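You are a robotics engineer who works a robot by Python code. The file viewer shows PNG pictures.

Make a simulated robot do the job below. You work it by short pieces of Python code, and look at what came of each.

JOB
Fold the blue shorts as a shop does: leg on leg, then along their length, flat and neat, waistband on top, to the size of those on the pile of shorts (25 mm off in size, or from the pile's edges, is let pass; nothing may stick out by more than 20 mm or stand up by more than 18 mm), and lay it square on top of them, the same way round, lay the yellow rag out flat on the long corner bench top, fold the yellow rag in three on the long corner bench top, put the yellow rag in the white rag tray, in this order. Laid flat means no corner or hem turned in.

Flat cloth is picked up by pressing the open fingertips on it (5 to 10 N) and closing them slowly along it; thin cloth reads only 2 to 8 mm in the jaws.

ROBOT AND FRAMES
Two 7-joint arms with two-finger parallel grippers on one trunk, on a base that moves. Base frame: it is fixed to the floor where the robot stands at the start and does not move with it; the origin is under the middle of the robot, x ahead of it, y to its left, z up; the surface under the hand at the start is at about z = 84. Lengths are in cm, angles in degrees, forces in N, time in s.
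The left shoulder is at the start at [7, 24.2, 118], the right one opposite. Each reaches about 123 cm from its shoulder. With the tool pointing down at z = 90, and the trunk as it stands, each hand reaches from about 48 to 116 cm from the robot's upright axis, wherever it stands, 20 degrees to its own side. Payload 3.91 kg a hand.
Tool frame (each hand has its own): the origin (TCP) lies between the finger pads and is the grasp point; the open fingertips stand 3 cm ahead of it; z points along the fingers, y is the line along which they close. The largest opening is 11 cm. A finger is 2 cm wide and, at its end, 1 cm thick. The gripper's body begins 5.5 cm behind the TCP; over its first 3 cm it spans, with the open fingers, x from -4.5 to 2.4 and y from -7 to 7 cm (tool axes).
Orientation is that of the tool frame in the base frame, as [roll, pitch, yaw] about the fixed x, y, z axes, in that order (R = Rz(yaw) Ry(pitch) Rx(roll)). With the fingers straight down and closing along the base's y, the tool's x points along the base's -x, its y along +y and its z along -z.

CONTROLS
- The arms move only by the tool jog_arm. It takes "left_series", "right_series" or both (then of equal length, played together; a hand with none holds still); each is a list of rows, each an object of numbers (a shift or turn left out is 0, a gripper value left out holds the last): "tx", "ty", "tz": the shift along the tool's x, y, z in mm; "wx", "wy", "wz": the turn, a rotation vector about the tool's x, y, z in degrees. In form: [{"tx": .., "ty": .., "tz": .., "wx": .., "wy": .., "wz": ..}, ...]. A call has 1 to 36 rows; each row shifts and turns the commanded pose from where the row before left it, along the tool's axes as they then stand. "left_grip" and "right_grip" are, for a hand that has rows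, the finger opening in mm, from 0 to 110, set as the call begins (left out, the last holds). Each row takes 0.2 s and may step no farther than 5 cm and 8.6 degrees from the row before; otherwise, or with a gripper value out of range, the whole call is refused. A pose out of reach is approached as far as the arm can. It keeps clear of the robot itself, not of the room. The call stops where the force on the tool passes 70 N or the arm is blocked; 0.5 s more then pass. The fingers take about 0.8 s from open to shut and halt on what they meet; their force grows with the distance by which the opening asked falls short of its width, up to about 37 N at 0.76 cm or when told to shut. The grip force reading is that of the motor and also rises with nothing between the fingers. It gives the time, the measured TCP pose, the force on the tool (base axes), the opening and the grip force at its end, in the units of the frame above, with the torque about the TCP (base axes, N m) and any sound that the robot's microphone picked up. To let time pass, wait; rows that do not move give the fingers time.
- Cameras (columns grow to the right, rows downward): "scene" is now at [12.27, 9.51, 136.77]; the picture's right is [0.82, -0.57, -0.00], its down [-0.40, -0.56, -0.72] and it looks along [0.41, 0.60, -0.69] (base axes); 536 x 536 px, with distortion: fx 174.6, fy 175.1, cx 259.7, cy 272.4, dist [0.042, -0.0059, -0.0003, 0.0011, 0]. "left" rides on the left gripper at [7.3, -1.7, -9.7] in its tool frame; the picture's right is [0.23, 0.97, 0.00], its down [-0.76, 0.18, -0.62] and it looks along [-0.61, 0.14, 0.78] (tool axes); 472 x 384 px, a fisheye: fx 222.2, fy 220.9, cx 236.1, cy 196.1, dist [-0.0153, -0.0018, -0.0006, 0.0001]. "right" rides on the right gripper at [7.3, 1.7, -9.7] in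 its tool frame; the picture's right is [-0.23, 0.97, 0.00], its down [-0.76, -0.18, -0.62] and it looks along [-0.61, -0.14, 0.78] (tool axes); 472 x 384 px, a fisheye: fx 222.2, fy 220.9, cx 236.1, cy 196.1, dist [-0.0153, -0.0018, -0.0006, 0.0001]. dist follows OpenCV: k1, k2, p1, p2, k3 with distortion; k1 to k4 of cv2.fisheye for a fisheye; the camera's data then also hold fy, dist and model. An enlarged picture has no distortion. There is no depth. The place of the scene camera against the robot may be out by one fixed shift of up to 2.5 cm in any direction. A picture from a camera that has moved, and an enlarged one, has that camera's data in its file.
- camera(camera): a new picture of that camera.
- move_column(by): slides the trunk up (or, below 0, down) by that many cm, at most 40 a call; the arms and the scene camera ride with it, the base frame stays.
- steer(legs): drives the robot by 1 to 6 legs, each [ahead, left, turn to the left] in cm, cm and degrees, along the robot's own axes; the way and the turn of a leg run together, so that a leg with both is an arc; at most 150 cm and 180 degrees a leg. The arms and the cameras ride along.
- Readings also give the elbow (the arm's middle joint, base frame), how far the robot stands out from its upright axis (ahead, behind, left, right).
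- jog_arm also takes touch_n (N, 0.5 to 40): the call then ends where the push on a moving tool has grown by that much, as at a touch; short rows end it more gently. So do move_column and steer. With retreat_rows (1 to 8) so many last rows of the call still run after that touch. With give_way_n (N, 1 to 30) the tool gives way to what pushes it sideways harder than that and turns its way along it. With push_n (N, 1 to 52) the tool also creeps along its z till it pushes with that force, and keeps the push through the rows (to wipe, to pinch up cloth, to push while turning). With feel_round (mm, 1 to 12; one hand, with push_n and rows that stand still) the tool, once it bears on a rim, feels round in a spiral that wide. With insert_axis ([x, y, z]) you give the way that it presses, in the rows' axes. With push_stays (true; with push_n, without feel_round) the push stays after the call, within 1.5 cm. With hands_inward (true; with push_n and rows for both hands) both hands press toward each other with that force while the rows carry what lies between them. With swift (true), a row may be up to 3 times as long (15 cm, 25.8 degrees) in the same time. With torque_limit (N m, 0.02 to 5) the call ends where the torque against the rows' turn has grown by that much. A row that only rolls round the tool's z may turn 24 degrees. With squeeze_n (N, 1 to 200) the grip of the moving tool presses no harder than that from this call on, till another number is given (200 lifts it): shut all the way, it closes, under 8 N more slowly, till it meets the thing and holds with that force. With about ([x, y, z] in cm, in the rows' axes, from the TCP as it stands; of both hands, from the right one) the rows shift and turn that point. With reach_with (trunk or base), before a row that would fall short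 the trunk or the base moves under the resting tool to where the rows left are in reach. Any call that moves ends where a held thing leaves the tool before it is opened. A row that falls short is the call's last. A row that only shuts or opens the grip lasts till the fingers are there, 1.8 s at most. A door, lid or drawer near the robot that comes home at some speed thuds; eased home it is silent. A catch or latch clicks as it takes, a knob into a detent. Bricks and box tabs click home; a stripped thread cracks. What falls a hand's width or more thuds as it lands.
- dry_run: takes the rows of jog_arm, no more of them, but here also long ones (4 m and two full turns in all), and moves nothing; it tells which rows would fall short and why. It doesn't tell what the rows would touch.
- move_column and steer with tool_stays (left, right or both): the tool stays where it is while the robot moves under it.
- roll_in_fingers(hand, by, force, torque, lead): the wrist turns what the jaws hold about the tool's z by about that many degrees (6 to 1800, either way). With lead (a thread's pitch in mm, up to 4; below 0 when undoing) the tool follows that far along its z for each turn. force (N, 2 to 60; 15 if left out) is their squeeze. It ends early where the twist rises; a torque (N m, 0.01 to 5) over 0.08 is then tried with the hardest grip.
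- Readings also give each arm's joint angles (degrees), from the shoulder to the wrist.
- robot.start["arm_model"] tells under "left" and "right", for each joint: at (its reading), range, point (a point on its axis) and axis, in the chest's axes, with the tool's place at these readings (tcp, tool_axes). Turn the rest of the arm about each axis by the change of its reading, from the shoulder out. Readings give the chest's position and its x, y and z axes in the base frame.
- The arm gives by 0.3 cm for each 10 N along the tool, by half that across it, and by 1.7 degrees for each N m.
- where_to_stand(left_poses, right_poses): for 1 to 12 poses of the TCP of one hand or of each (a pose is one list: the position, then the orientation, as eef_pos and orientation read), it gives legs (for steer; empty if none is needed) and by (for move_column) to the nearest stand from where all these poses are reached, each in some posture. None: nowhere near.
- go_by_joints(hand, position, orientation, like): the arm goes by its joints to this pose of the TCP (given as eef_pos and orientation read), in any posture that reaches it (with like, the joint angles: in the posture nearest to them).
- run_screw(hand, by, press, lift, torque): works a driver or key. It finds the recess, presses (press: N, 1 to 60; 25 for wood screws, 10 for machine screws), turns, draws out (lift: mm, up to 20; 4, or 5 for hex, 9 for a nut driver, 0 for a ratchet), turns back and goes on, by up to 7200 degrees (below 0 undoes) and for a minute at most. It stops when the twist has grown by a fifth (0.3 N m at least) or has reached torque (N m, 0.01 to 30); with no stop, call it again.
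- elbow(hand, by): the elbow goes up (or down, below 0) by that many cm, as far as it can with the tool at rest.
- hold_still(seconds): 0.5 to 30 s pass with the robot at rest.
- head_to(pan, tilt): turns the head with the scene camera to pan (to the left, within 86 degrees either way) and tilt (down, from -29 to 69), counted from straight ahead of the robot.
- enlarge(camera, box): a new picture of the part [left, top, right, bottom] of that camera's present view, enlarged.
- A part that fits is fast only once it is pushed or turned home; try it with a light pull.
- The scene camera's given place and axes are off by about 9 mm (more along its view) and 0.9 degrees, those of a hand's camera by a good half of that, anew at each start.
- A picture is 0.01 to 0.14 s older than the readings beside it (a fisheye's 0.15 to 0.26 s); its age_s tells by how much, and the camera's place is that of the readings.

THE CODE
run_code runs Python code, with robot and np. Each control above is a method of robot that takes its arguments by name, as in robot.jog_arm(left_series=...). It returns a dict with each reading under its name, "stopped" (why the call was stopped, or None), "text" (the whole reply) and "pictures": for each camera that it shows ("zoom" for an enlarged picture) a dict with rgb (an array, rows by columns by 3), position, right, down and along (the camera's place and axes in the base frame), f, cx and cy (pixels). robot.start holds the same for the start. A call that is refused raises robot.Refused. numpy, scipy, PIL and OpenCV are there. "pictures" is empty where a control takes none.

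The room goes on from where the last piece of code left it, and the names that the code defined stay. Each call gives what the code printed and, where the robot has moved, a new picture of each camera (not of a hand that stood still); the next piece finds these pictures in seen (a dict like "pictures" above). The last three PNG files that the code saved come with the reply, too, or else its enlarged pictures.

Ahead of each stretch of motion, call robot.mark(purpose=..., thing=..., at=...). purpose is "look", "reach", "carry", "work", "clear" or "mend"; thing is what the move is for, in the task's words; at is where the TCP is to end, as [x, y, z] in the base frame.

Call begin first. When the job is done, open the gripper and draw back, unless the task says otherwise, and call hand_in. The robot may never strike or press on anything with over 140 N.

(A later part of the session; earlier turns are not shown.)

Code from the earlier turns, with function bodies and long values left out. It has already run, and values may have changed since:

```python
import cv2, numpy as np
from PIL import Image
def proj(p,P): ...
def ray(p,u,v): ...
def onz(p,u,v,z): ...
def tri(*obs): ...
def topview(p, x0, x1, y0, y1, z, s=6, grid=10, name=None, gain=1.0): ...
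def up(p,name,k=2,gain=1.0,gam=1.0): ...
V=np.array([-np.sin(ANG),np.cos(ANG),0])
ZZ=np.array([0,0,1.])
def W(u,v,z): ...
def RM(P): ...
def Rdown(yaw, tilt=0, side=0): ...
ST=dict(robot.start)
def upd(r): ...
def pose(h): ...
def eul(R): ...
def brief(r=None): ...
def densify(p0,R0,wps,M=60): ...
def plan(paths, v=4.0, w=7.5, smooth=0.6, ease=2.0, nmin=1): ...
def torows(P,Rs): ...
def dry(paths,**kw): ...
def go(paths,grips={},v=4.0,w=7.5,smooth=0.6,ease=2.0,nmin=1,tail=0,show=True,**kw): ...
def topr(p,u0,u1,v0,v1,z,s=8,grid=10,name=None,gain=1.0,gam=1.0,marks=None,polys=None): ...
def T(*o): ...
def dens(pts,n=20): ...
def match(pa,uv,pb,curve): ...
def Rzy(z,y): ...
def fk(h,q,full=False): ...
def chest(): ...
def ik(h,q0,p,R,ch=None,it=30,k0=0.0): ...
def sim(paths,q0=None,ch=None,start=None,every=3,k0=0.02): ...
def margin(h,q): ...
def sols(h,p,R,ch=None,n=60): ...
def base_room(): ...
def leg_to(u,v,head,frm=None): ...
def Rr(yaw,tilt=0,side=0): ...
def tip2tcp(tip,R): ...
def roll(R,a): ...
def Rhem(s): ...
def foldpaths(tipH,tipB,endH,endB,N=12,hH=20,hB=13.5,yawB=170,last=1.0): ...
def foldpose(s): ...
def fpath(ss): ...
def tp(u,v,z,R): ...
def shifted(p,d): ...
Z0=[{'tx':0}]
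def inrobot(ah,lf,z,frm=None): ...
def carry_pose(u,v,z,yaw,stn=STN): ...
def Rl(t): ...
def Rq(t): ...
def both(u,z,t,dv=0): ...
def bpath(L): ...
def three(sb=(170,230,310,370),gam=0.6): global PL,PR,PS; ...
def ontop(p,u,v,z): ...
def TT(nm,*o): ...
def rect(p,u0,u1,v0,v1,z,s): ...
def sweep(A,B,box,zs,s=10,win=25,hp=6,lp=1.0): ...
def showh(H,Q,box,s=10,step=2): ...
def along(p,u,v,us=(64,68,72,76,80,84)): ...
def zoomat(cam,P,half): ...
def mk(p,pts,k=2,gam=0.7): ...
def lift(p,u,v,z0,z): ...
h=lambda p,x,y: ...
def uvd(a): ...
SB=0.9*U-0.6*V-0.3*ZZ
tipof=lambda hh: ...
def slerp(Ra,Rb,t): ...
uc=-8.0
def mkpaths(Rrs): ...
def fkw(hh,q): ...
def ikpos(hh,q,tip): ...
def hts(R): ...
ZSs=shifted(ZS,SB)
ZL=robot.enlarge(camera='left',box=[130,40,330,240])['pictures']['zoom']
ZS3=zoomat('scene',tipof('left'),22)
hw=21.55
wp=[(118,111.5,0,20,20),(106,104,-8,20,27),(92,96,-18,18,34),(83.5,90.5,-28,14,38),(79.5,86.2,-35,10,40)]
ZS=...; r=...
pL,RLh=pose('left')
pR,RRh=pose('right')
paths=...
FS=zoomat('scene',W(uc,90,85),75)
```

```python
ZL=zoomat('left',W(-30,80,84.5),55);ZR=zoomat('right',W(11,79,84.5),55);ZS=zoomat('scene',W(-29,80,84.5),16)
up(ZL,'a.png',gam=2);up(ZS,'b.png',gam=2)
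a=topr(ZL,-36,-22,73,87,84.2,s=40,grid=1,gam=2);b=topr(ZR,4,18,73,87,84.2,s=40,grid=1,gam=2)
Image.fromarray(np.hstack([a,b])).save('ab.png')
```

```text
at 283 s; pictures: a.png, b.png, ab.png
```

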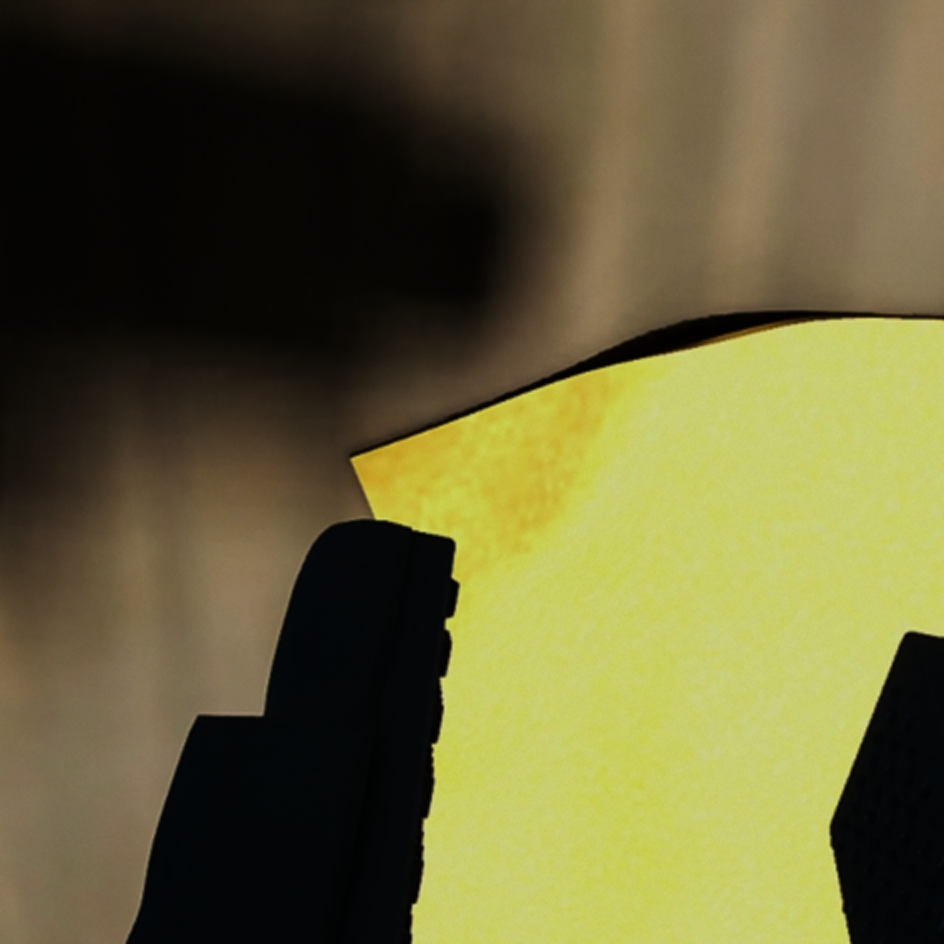

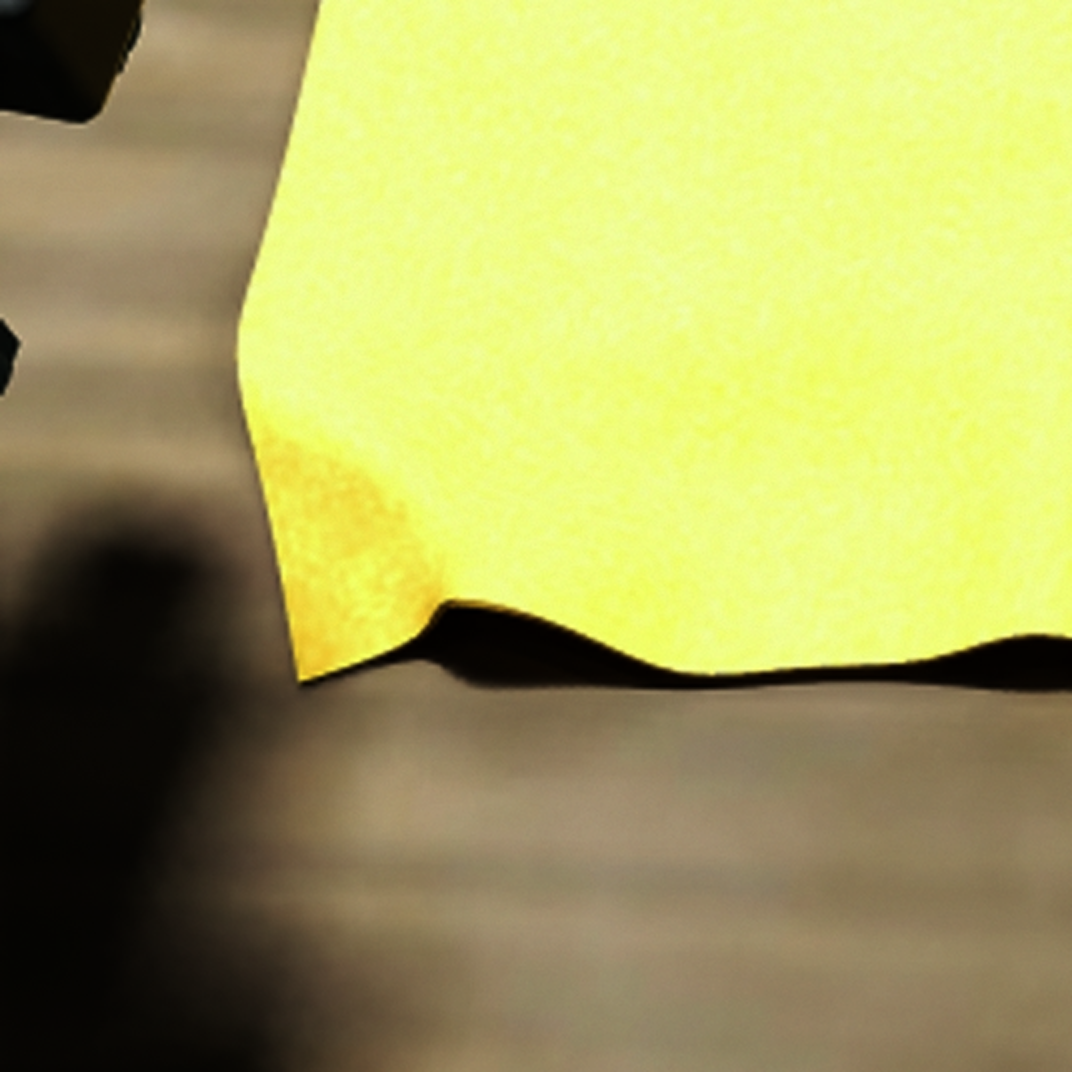

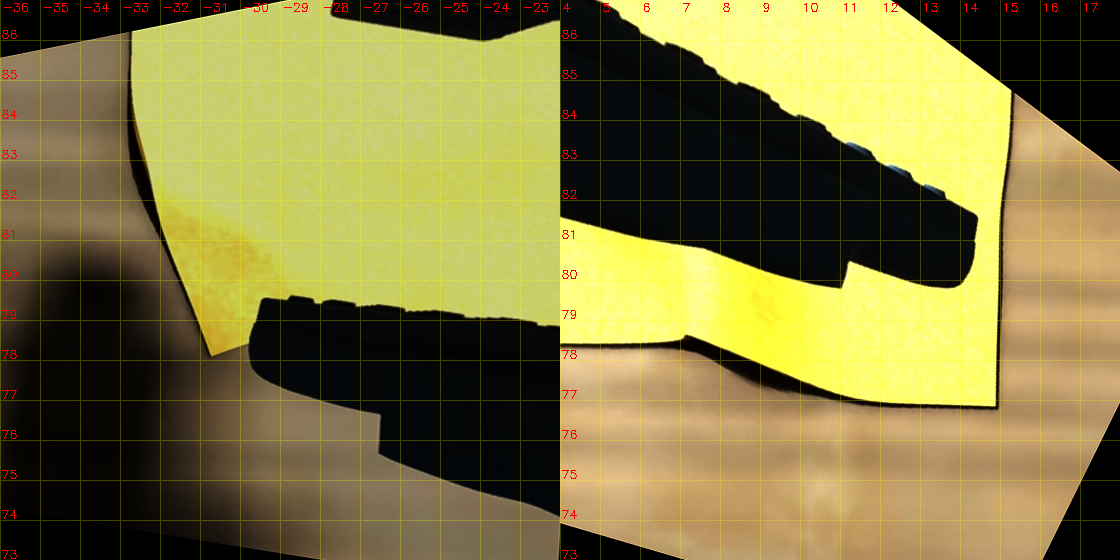

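```python
Ra,Rb=Rr(20,0,0),Rr(135,0,0)
a=np.array([-30.6,78.6]);b=np.array([13.9,77.9])
robot.mark(purpose='work',thing='yellow rag: smooth the near edge flat',at=tp(b[0]+1.4,b[1]+0.3,84.3,Rb)[0].round(1).tolist())
go({'left':[tp(a[0]-0.5,a[1],89,Rr(12,0,2)),tp(a[0],a[1],85.8,Ra)],'right':[tp(b[0]+0.5,b[1],89,Rr(142,0,-5)),tp(b[0],b[1],85.8,Rb)]},grips={'left':0,'right':0},v=3,ease=1,show=False)
r=go({'left':[tp(a[0],a[1],83.5,Ra)],'right':[tp(b[0],b[1],83.5,Rb)]},v=0.45,ease=0,touch_n=3,show=False);print(r['stopped'])
upd(robot.jog_arm(left_series=Z0*2,right_series=Z0*2,push_n=4))
print(RM(tipof('left')),RM(tipof('right')),ST['left_ft_force'],ST['right_ft_force'])
pL,RLh=pose('left');pR,RRh=pose('right')
go({'left':[(pL+W(-2.0,-0.8,0),RLh)],'right':[(pR+W(1.5,0.3,0),RRh)]},v=0.5,ease=0.5,push_n=4,show=False)
print(RM(tipof('left')),RM(tipof('right')),ST['left_ft_force'],ST['right_ft_force'])
pL,RLh=pose('left');pR,RRh=pose('right')
robot.mark(purpose='clear',thing='yellow rag',at=(pR+W(2,0,9)).round(1).tolist())
go({'left':[(pL+W(-0.2,0,2.5),RLh),(pL+W(-2,3,9),Rr(45,0,0))],'right':[(pR+W(0.2,0,2.5),RRh),(pR+W(2,0,9),Rr(110,0,0))]},v=3,ease=1,tail=3)
FS=zoomat('scene',W(uc,90,85),75);up(FS,'a.png',gam=1.6)
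topr(shifted(FS,SB),-40,24,70,112,84.2,s=16,grid=2,gam=1.6,name='top.png');
```

```text
stopped in row 6 (left hand): the force on the tool changed by as much as was asked; the commanded pose now lies on the row's line, as far along as the tool got
[-30.49  78.67  84.2 ] [13.95 77.82 84.21] [0.2, 0.5, 3.6] [0.2, 0.0, 2.4]
[-32.42  77.88  84.15] [15.34 78.02 84.22] [1.1, 1.0, 3.4] [-1.9, 0.2, 3.4]
t 290.1 stopped None
  left pos [-16.94, 86.25, 95.96] room [-34.5   80.84  95.96] ori [-179.8, 0.0, -147.0] F [-0.6, 0.7, -0.5] w 0.01 gf 28.6 
     q [56.7, 56.9, -90.0, 122.0, 59.1, -76.5, 22.8] elbow [-77.84  58.79 128.58]
  right pos [33.25, 72.9, 95.99] room [17.37 78.22 95.99] ori [180.0, 0.2, -81.7] F [-0.6, 0.0, 1.1] w 0.0 gf 28.4 
     q [66.6, 62.3, -103.8, 125.9, 58.8, -69.5, 51.6] elbow [ 60.11  59.49 134.51]
  robot [-4.0, 26.94, 79.1] chest [-3.89, 28.32, 146.49]
at 290 s; pictures: scene, right, left, a.png, top.png
```

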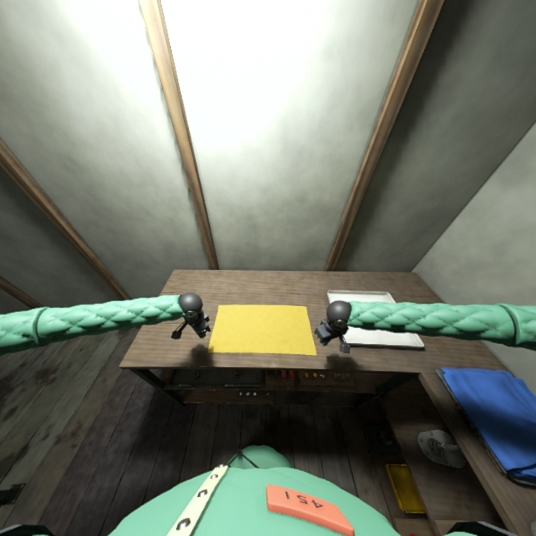

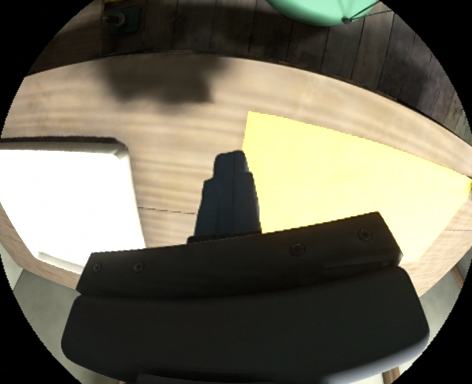

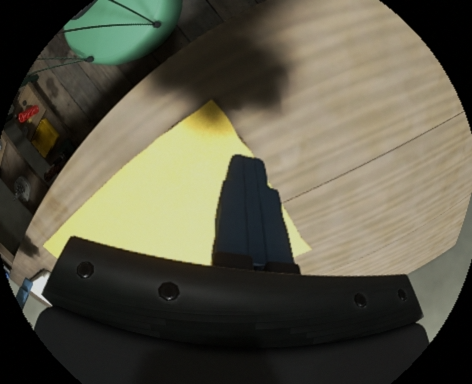

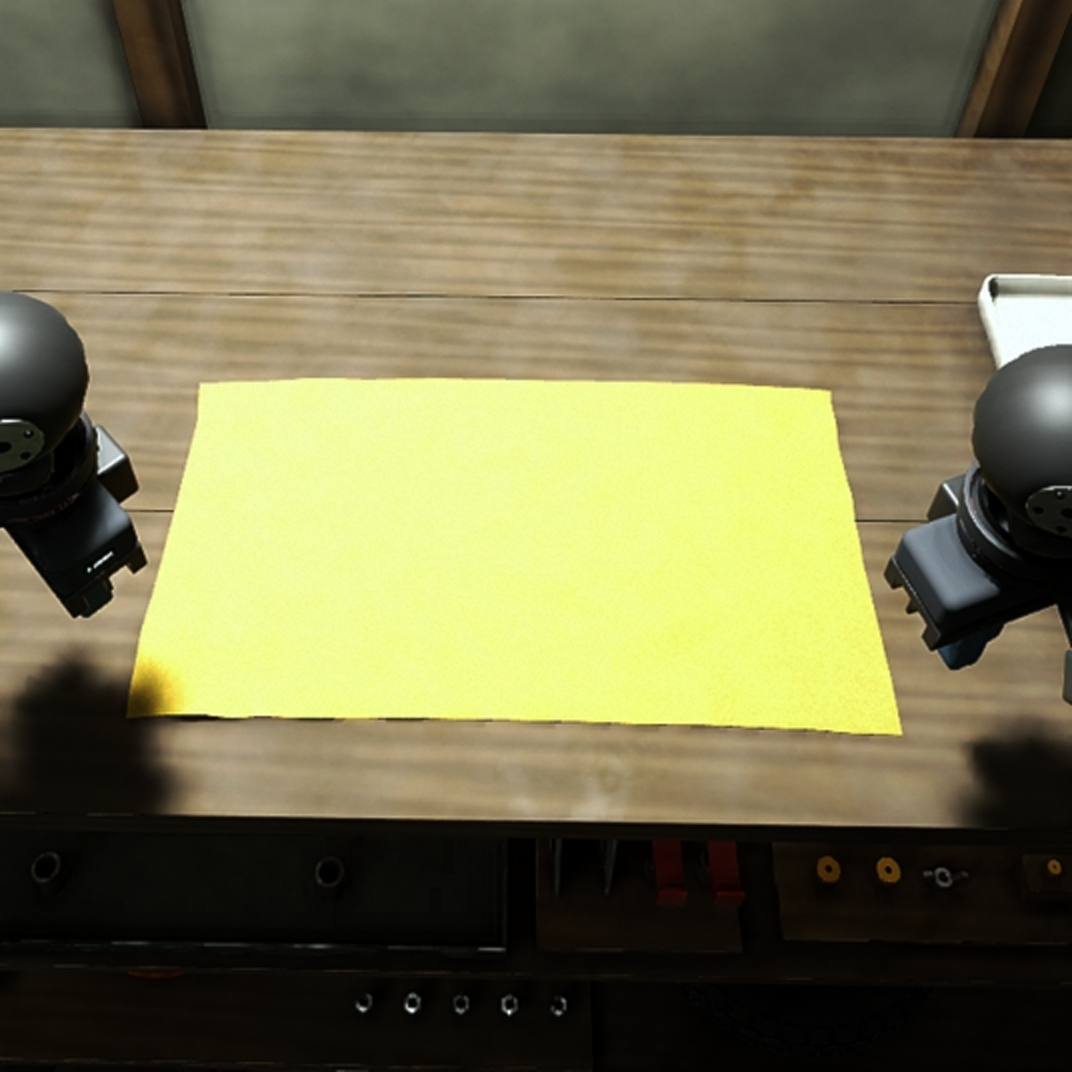

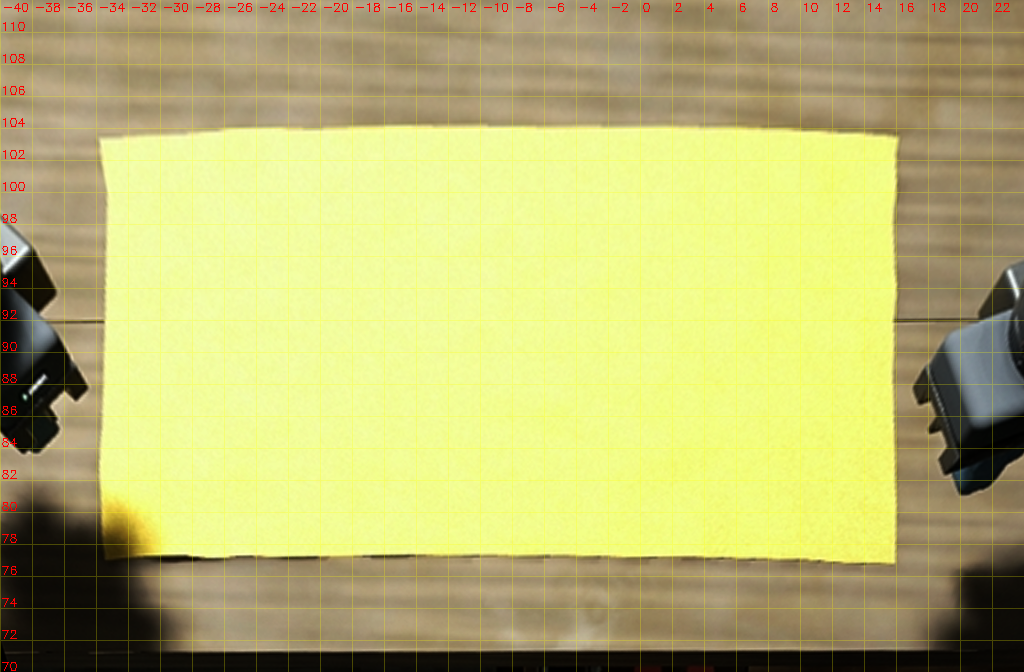

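```python
FLAT=FS
print(RM(onz(seen['left'],212,99,84.2)),RM(onz(seen['left'],311,249,84.2)),RM(onz(seen['right'],248,111,84.2)))
R9_=Rr(90,0,0)
far=np.array([16.2-2.7,103.8-1.7]);near=np.array([16.2-2.7,77.2+1.7])
paths={'left':[tp(-12,95,96,Rr(68,0,0)),tp(9,101.3,93,Rr(88,0,0)),tp(far[0],far[1],88.5,R9_)],
       'right':[tp(16.5,78.4,92.5,Rr(103,0,0)),tp(14.3,78.8,90.5,Rr(93,0,0)),tp(near[0],near[1],88.5,R9_)]}
r=dry(paths);
if 'every row' in r['text']:
    robot.mark(purpose='reach',thing='yellow rag: the two corners of its right end',at=tp(far[0],far[1],84.3,R9_)[0].round(1).tolist())
    go(paths,grips={'left':28,'right':28},tail=1)
    ZL=zoomat('left',W(far[0],far[1],84.2),70);ZR=zoomat('right',W(near[0],near[1],84.2),70)
    a=topr(ZL,8,20,96,108,84.2,s=40,grid=1,gam=1.3,marks=[far]);b=topr(ZR,8,20,73,85,84.2,s=40,grid=1,gam=1.3,marks=[near])
    Image.fromarray(np.hstack([a,b])).save('ab.png')
```

```text
[-33.7  77.4  84.2] [-33.92 104.55  84.2 ] [16.21 76.99 84.2 ]
16 rows: every row is in reach
t 294.5 stopped None
  left pos [34.34, 97.49, 91.22] room [ 13.32 102.5   91.22] ori [180.0, 0.0, -101.7] F [-0.6, -1.0, -0.4] w 2.8 gf 0.1 
     q [57.9, -0.3, -82.8, 67.0, 57.3, -83.4, 66.3] elbow [-31.06  78.16 118.39]
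  right pos [29.84, 74.13, 91.34] room [13.78 78.71 91.34] ori [179.6, -0.1, -102.2] F [0.7, -0.5, -0.2] w 2.79 gf 0.1 
     q [61.3, 56.5, -101.8, 122.0, 55.4, -69.7, 74.8] elbow [ 56.97  62.28 130.64]
  robot [-3.99, 26.94, 79.1] chest [-3.23, 28.46, 146.68]
at 295 s; pictures: scene, right, left, ab.png
```

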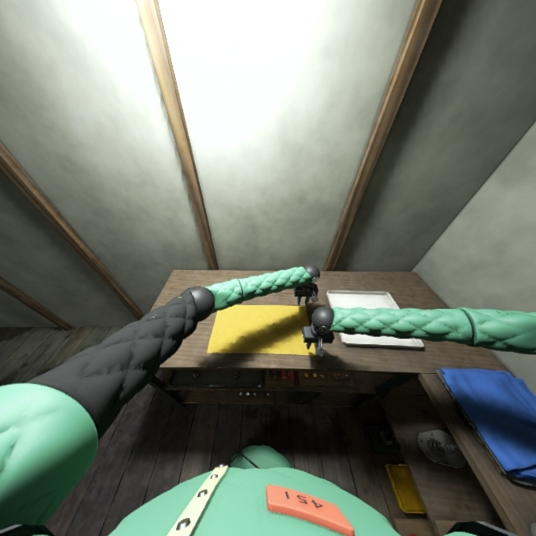

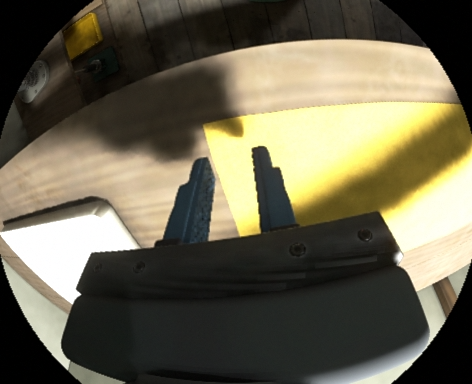

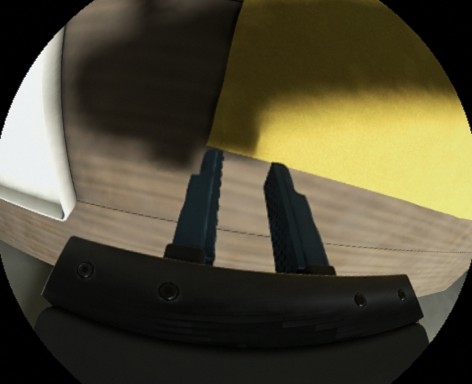

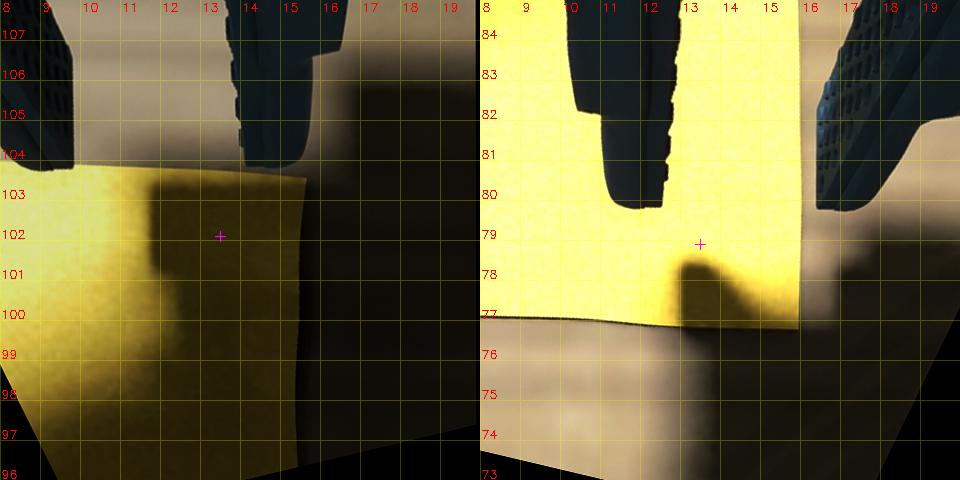

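```python
def pinch(targets,Rs,ztop=85.7,push=7,sq=36):
    go({hh:[tp(p[0],p[1],ztop,Rs[hh])] for hh,p in targets.items()},v=2,ease=0.7,show=False)
    r=go({hh:[tp(p[0],p[1],83.3,Rs[hh])] for hh,p in targets.items()},v=0.45,ease=0,touch_n=4,show=False);print(r['stopped'])
    upd(robot.jog_arm(**{hh+'_series':Z0*3 for hh in targets},push_n=push))
    for hh in targets: print(hh,RM(tipof(hh)),ST[hh+'_ft_force'])
    r=upd(robot.jog_arm(**{hh+'_series':Z0*7 for hh in targets},**{hh+'_grip':0 for hh in targets},push_n=push,squeeze_n=sq));brief(r)
    return r
far=np.array([12.9,102.0]);near=np.array([13.25,78.45])
pinch({'left':far,'right':near},{'left':R9_,'right':R9_})
ZL=zoomat('left',W(far[0],far[1],84.2),70);ZR=zoomat('right',W(near[0],near[1],84.2),70)
```

```text
stopped in row 6 (right hand): the force on the tool changed by as much as was asked; the commanded pose now lies on the row's line, as far along as the tool got
left [ 13.04 101.96  84.21] [1.7, -0.5, 5.9]
right [13.28 78.48 84.07] [0.6, -1.1, 8.1]
t 304.6 stopped None
  left pos [33.83, 97.02, 87.14] room [ 12.92 101.93  87.14] ori [-179.9, -0.3, -102.4] F [-0.8, -0.7, 6.8] w 0.05 gf 2.3 
     q [56.3, -0.9, -84.1, 64.1, 56.6, -80.6, 64.5] elbow [-30.44  77.58 116.56]
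  right pos [29.25, 74.05, 87.08] room [13.21 78.51 87.08] ori [-179.8, 0.2, -101.6] F [-0.2, 0.1, 6.8] w 0.03 gf 2.6 
     q [59.3, 54.4, -103.4, 118.6, 52.7, -67.3, 75.0] elbow [ 55.63  63.18 128.32]
  robot [-4.0, 26.94, 79.1] chest [-3.38, 28.3, 146.34]
at 305 s; pictures: scene, right, left, 403_zoom.png, 405_zoom.png
```

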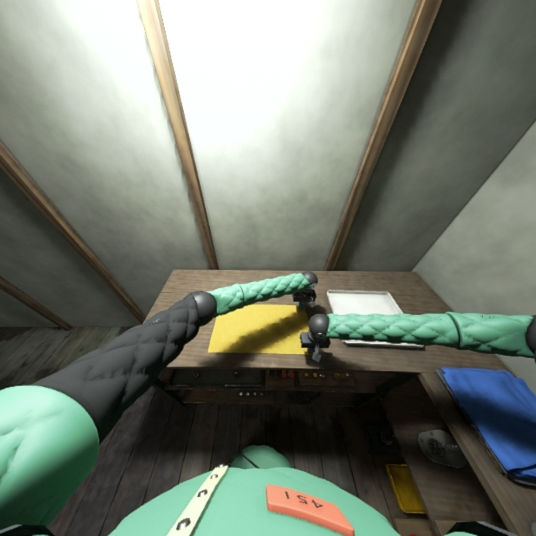

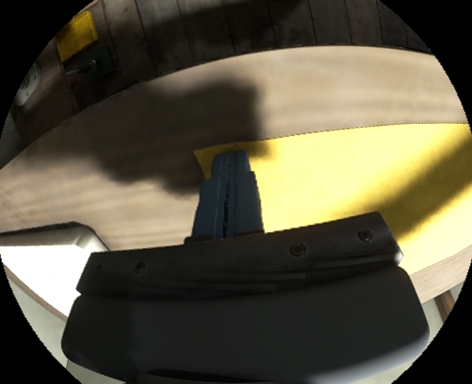

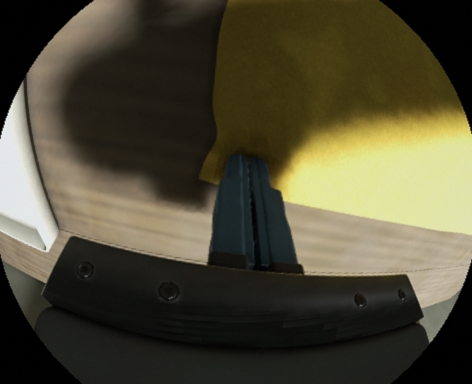

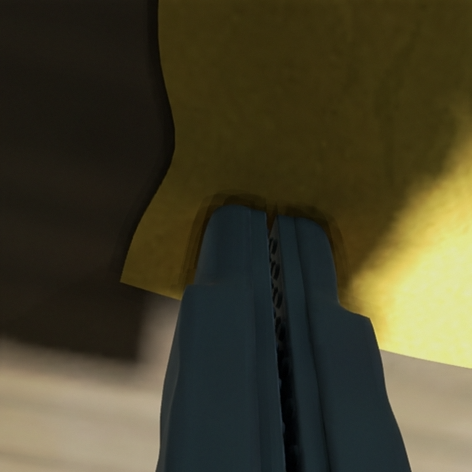

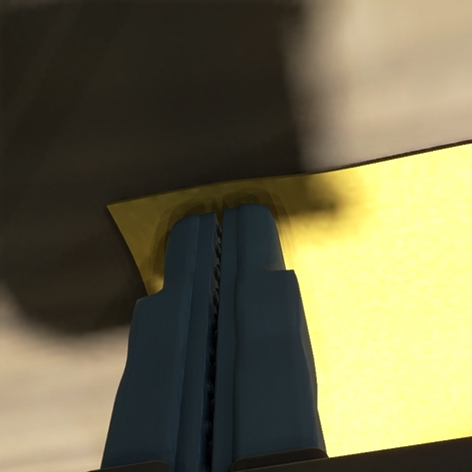

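```python
far=np.array([15.55-3.8,102.0]);near=np.array([15.95-3.8,78.45])
robot.mark(purpose='mend',thing='yellow rag: pinch the two corners again, wider',at=tp(far[0],far[1],84.3,R9_)[0].round(1).tolist())
t0=ST['t']
go({'left':[tp(12.9,102,85.3,R9_)],'right':[tp(13.2,78.5,85.3,R9_)]},v=1.2,ease=0,show=False)
go({'left':[tp(far[0],far[1],85.3,R9_)],'right':[tp(near[0],near[1],85.3,R9_)]},grips={'left':54,'right':54},v=0.5,ease=0,show=False);print(ST['t'],ST['left_width'])
r=go({'left':[tp(far[0],far[1],83.3,R9_)],'right':[tp(near[0],near[1],83.3,R9_)]},v=0.45,ease=0,touch_n=4,show=False);print(r['stopped'],r['t'])
r=upd(robot.jog_arm(left_series=Z0*2,right_series=Z0*2,push_n=7));print(r['t'],r['left_ft_force'],r['right_ft_force'])
ZL=zoomat('left',W(far[0],far[1],84.2),80);ZR=zoomat('right',W(near[0],near[1],84.2),80)
r=upd(robot.jog_arm(left_series=Z0*12,right_series=Z0*12,left_grip=0,right_grip=0,push_n=7,squeeze_n=7.5));brief(r)
ZL2=zoomat('left',W(far[0],far[1],84.2),80);ZR2=zoomat('right',W(near[0],near[1],84.2),80)
Image.fromarray(np.vstack([np.hstack([ZL['rgb'],ZR['rgb']]),np.hstack([ZL2['rgb'],ZR2['rgb']])])).save('ab.png')
```

```text
306.6 5.35
stopped in row 5 (right hand): the force on the tool changed by as much as was asked; the commanded pose now lies on the row's line, as far along as the tool got 308.0
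308.6 [-0.5, -0.7, 9.4] [2.4, -0.3, 8.4]
t 314.8 stopped None
  left pos [32.55, 97.49, 87.2] room [ 11.57 102.13  87.2 ] ori [179.8, -0.2, -102.3] F [-0.9, -0.5, 6.8] w 0.28 gf 7.2 
     q [55.8, 0.5, -83.4, 65.5, 56.1, -81.2, 64.4] elbow [-32.04  77.28 116.37]
  right pos [28.25, 74.15, 87.24] room [12.22 78.4  87.24] ori [180.0, -0.1, -102.1] F [1.2, -1.7, 5.7] w 0.29 gf 8.7 
     q [58.2, 53.5, -102.3, 118.7, 52.5, -68.3, 76.0] elbow [ 55.3   63.4  127.22]
  robot [-4.0, 26.94, 79.1] chest [-3.41, 28.39, 146.4]
at 315 s; pictures: scene, right, left, ab.png
```

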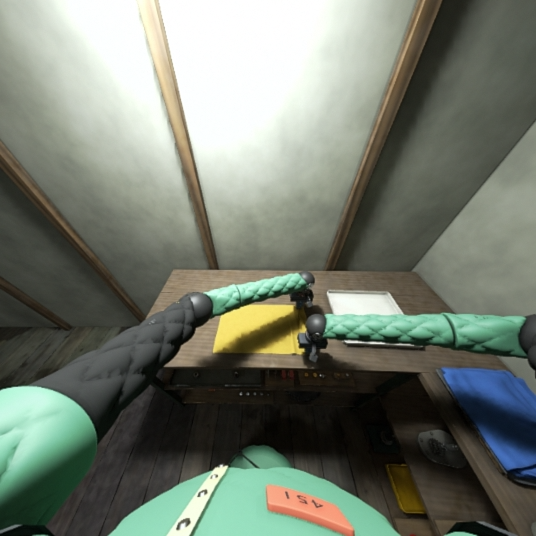

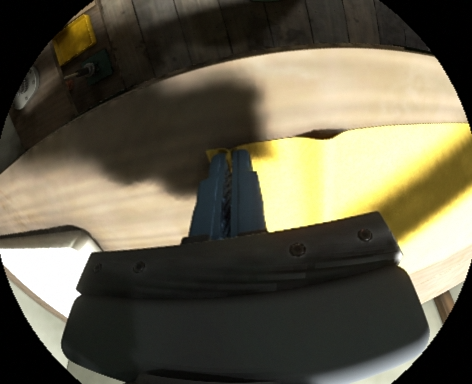

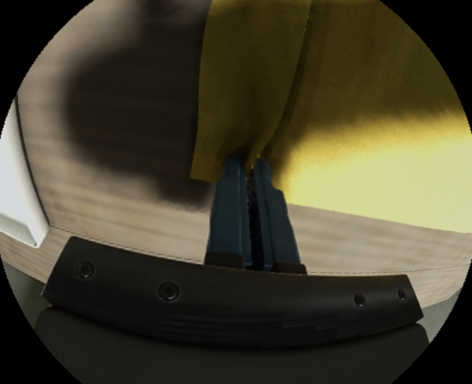

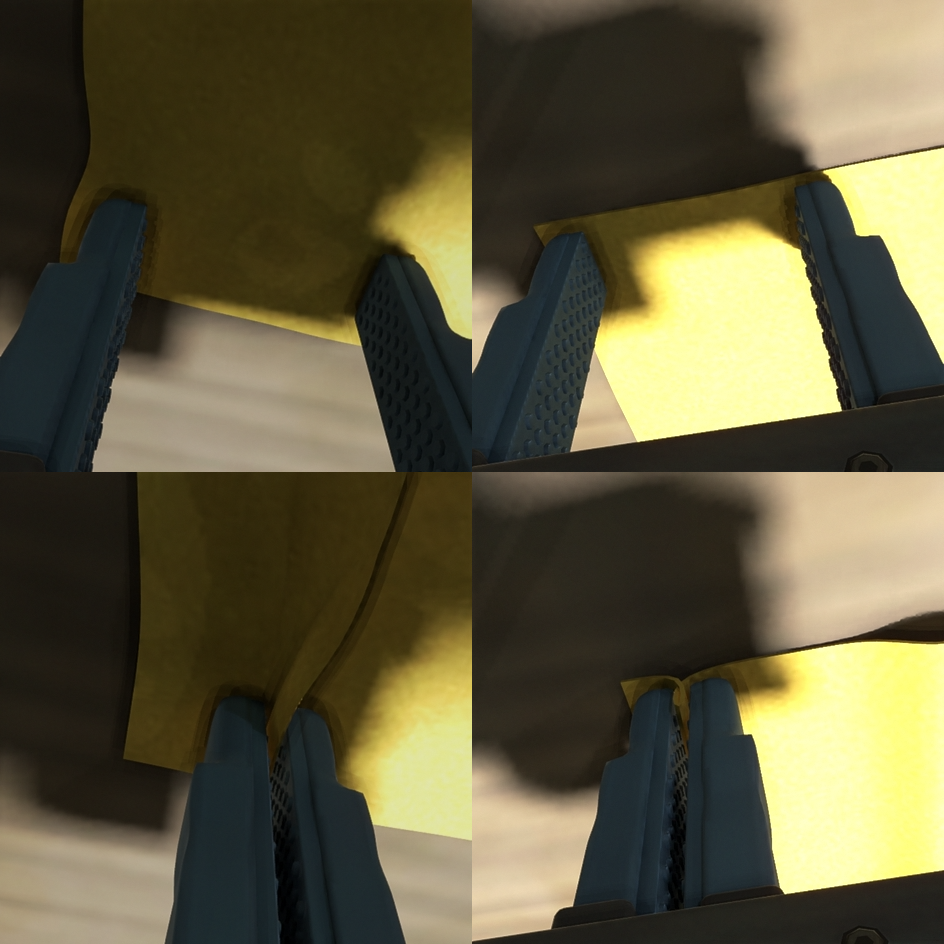

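```python
ZL2=zoomat('left',tipof('left')+0.5*ZZ,40);ZR2=zoomat('right',tipof('right')+0.5*ZZ,40)
f=lambda p,g:(((p['rgb']/255.)**g)*255).astype(np.uint8)
Image.fromarray(cv2.resize(np.hstack([f(ZL2,0.55),f(ZR2,0.7)]),None,fx=1.4,fy=1.4,interpolation=cv2.INTER_CUBIC)).save('ab.png')
FS=zoomat('scene',W(uc,90,85),75)
topr(shifted(FS,SB),-40,24,70,112,84.2,s=16,grid=2,gam=1.0,name='top.png');
pl=robot.camera(camera='left')['pictures']['left'];pr=robot.camera(camera='right')['pictures']['right']
a=topr(pl,0,18,90,108,84.2,s=30,grid=1,gam=0.7);b=topr(pr,0,18,73,91,84.2,s=30,grid=1,gam=1.5)
Image.fromarray(np.hstack([a,b])).save('c.png')
```

```text
at 315 s; pictures: ab.png, top.png, c.png
```

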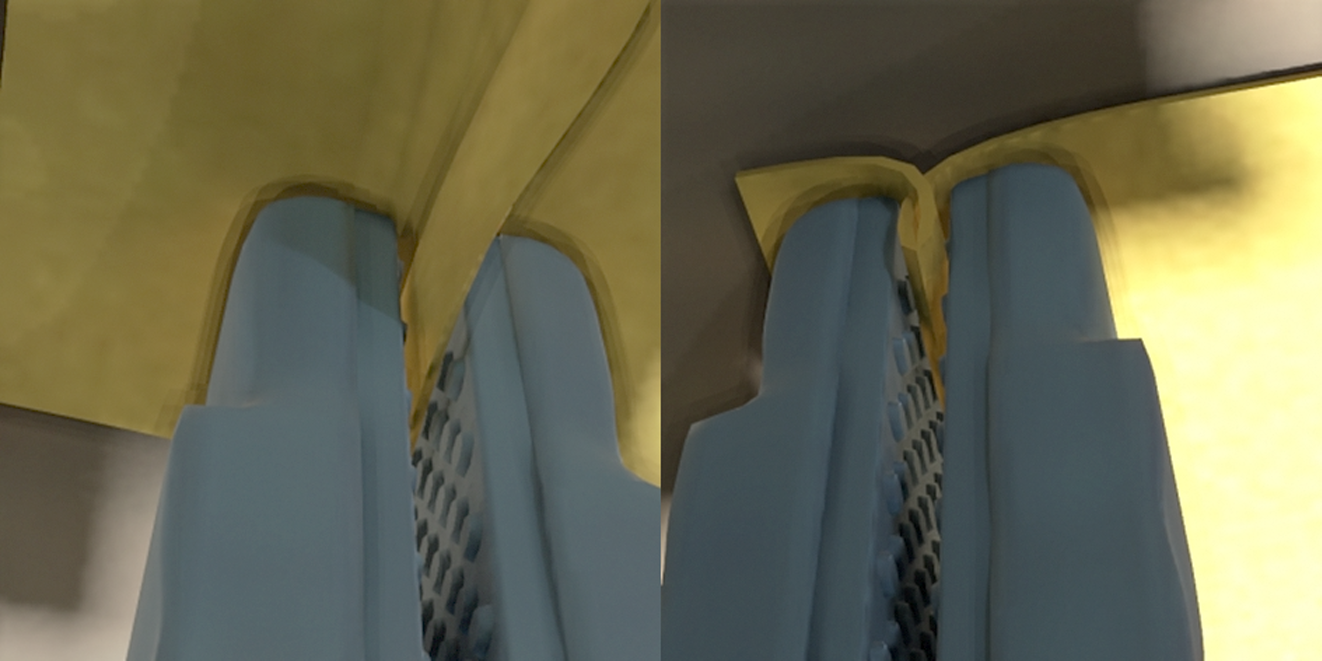

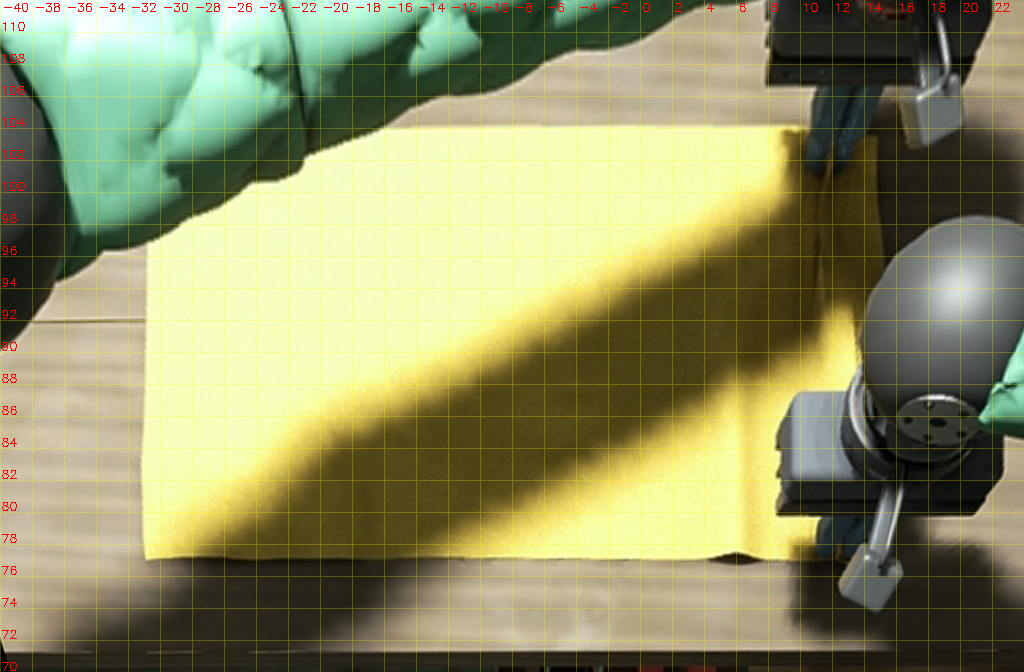

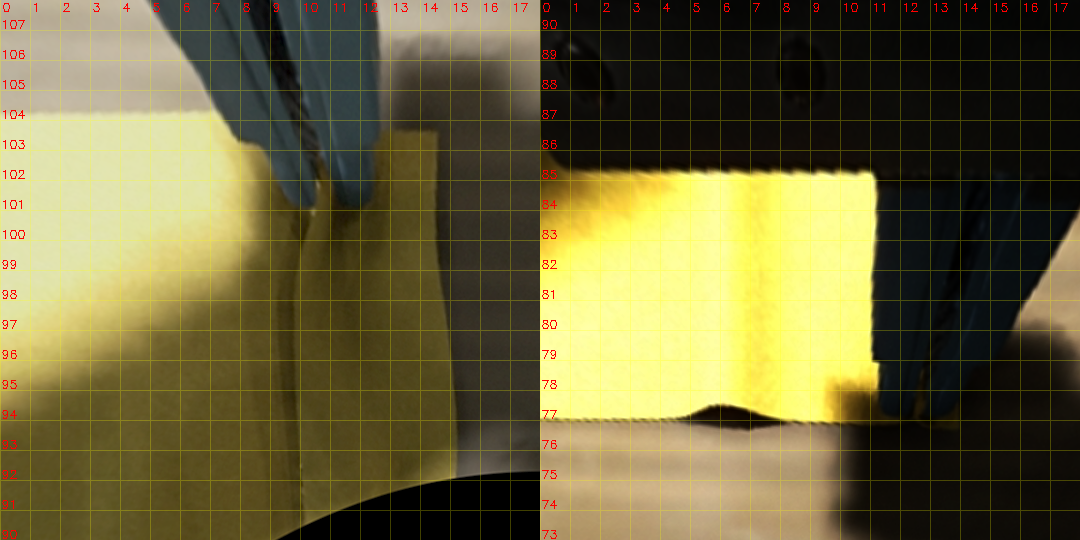

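```python
def arc(p0,p1,peak,side1,zend=86.2,n=8):
    out=[]
    for k in range(1,n+1):
        t=k/n;s=(1-np.cos(np.pi*t))/2*0.6+0.4*t
        u_=p0[0]+(p1[0]-p0[0])*s;v_=p0[1]+(p1[1]-p0[1])*s
        z_=p0[2]+(zend-p0[2])*t+(peak-(zend-p0[2])/2)*np.sin(np.pi*t)
        out.append(tp(u_,v_,z_,Rr(90,0,side1*min(1,t*1.15))))
    return out
tl,tr=RM(tipof('left')),RM(tipof('right'))
paths={'left':arc(tl,(-6.8,102.55),7.0,-40),'right':arc(tr,(-8.1,78.7),7.6,-40)}
r=dry(paths,v=2.2)
if 'every row' in r['text']:
    robot.mark(purpose='work',thing='yellow rag: fold the right third over',at=paths['right'][-1][0].round(1).tolist())
    go(paths,grips={'left':0,'right':0},v=2.2,w=6,ease=1.5,tail=1,squeeze_n=36)
    FS=zoomat('scene',W(uc,90,85),60);up(FS,'a.png',gam=1.3)
    topr(shifted(FS,SB),-40,24,70,112,84.2,s=16,grid=2,gam=1.3,name='top.png');
```

```text
15 rows: every row is in reach
t 318.6 stopped None
  left pos [12.72, 101.77, 88.11] room [ -8.72 102.19  88.11] ori [-139.6, 0.1, -102.1] F [0.7, 0.6, -0.3] w 0.28 gf 7.2 
     q [41.3, 26.5, -64.2, 83.9, 78.6, -56.6, 37.2] elbow [-55.87  66.03 110.14]
  right pos [6.47, 78.95, 88.0] room [-10.09  78.57  88.  ] ori [-139.8, -0.1, -101.8] F [0.2, -1.1, -0.2] w 0.24 gf 36.7 
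     q [71.2, 11.5, -119.8, 101.0, 70.0, -102.3, 101.2] elbow [ 21.46  83.53 127.21]
  robot [-4.0, 26.94, 79.1] chest [-3.99, 28.79, 146.4]
at 319 s; pictures: scene, right, left, a.png, top.png
```

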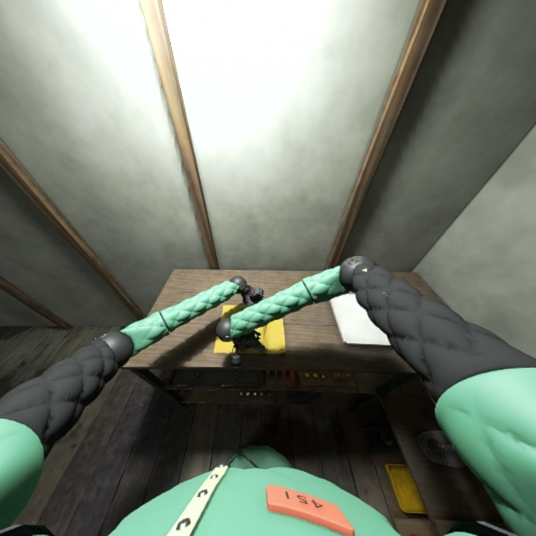

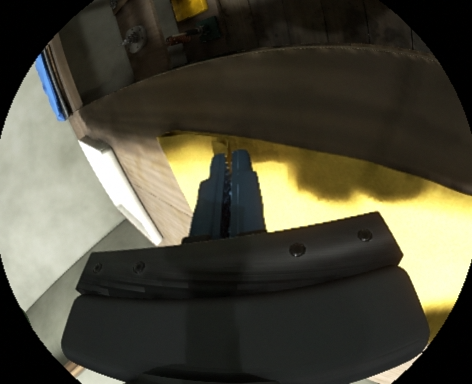

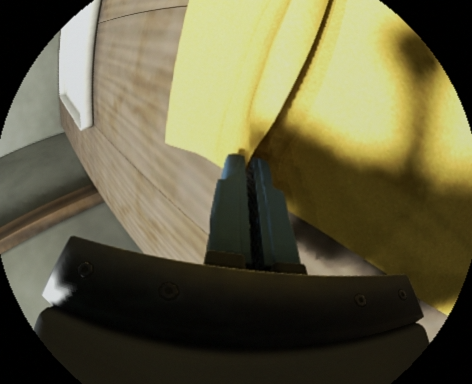

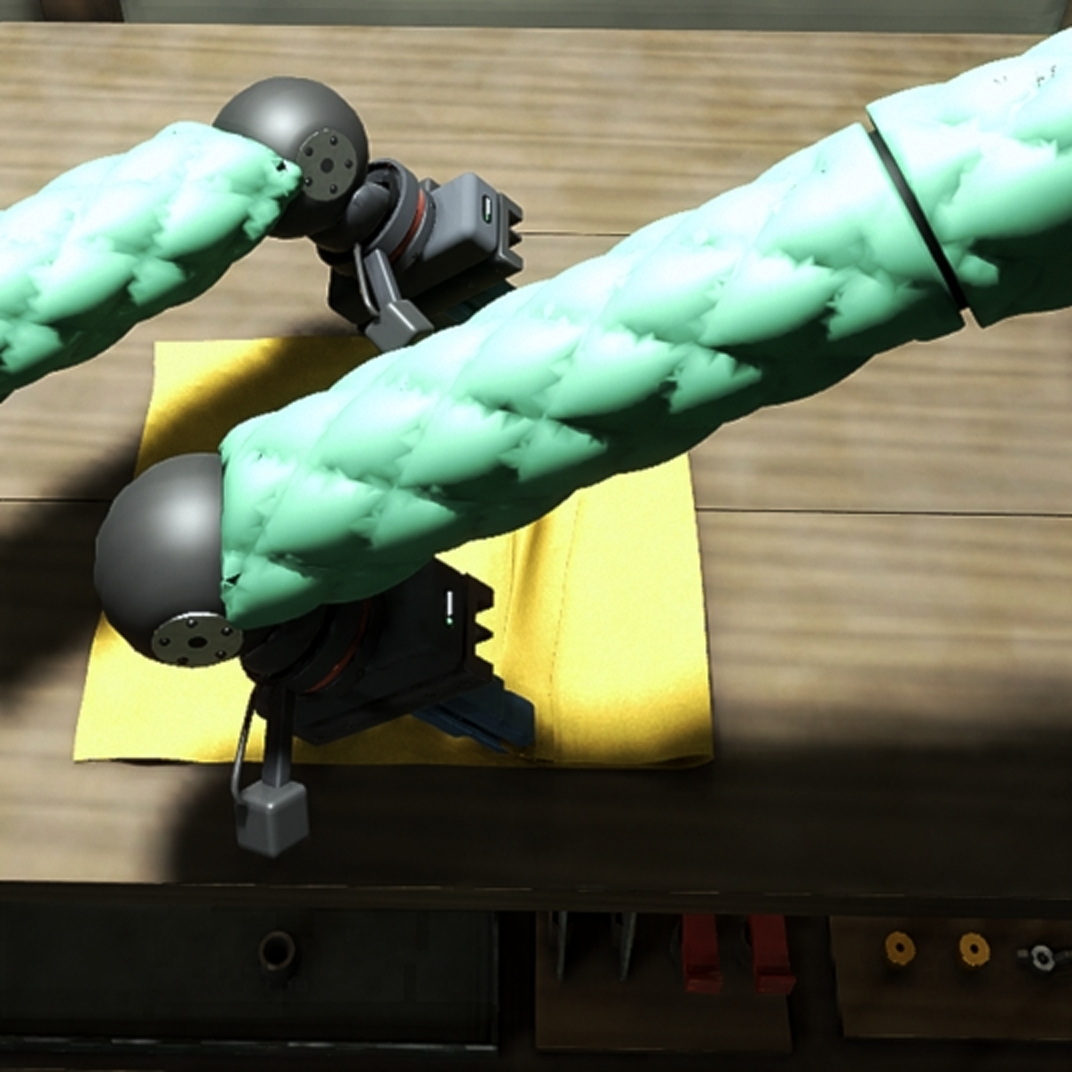

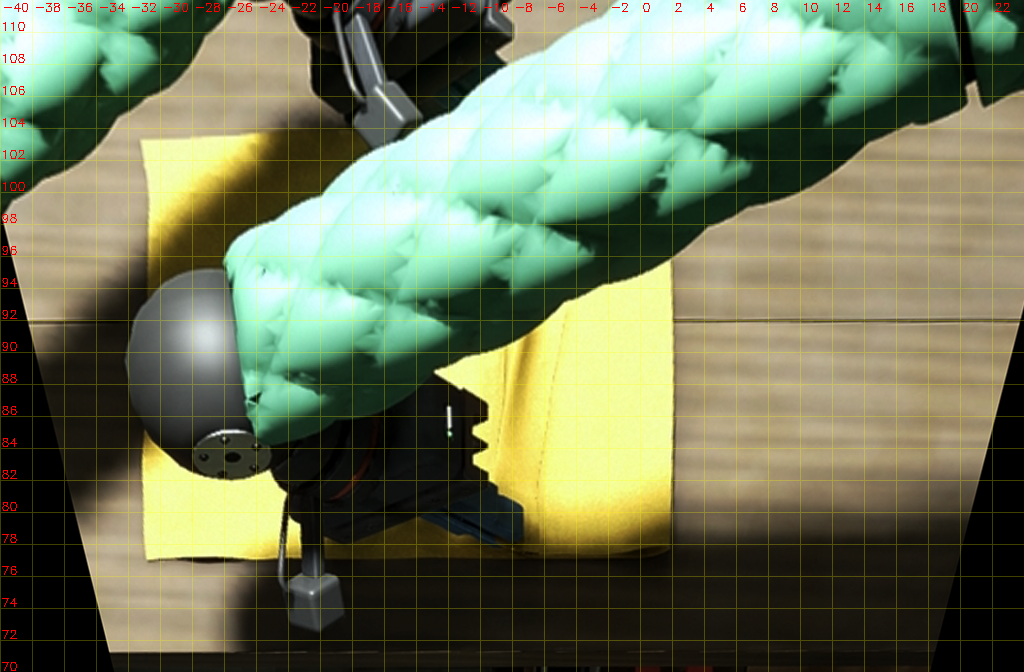

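```python
ZL0=zoomat('left',tipof('left')+W(2,-3,0),100)
r=upd(robot.jog_arm(left_series=Z0*3,right_series=Z0*3,left_grip=28,right_grip=28));brief(r)
ZL=zoomat('left',tipof('left')+W(2,-3,0),100);ZR=zoomat('right',tipof('right')+W(1,1,0),70)
Image.fromarray(np.hstack([f(ZL0,1.6),f(ZL,1.6),f(ZR,1.0)])).save('ab.png')
FS=zoomat('scene',W(-7,84,85),26);up(FS,'a.png',gam=1.5)
```

```text
t 319.8 stopped None
  left pos [12.74, 101.78, 88.1] room [ -8.7 102.2  88.1] ori [-139.6, 0.1, -102.1] F [0.5, -0.1, 1.6] w 2.8 gf 0.0 
     q [41.3, 26.5, -64.2, 83.8, 78.7, -56.6, 37.1] elbow [-55.74  66.13 109.96]
  right pos [6.46, 79.09, 88.02] room [-10.12  78.7   88.02] ori [-139.8, -0.1, -101.8] F [-0.6, -1.0, 0.5] w 2.82 gf 0.1 
     q [71.2, 11.6, -119.7, 101.0, 70.1, -102.3, 101.1] elbow [ 21.42  83.53 127.28]
  robot [-4.0, 26.94, 79.1] chest [-3.97, 28.77, 146.41]
at 320 s; pictures: scene, right, left, ab.png, a.png
```

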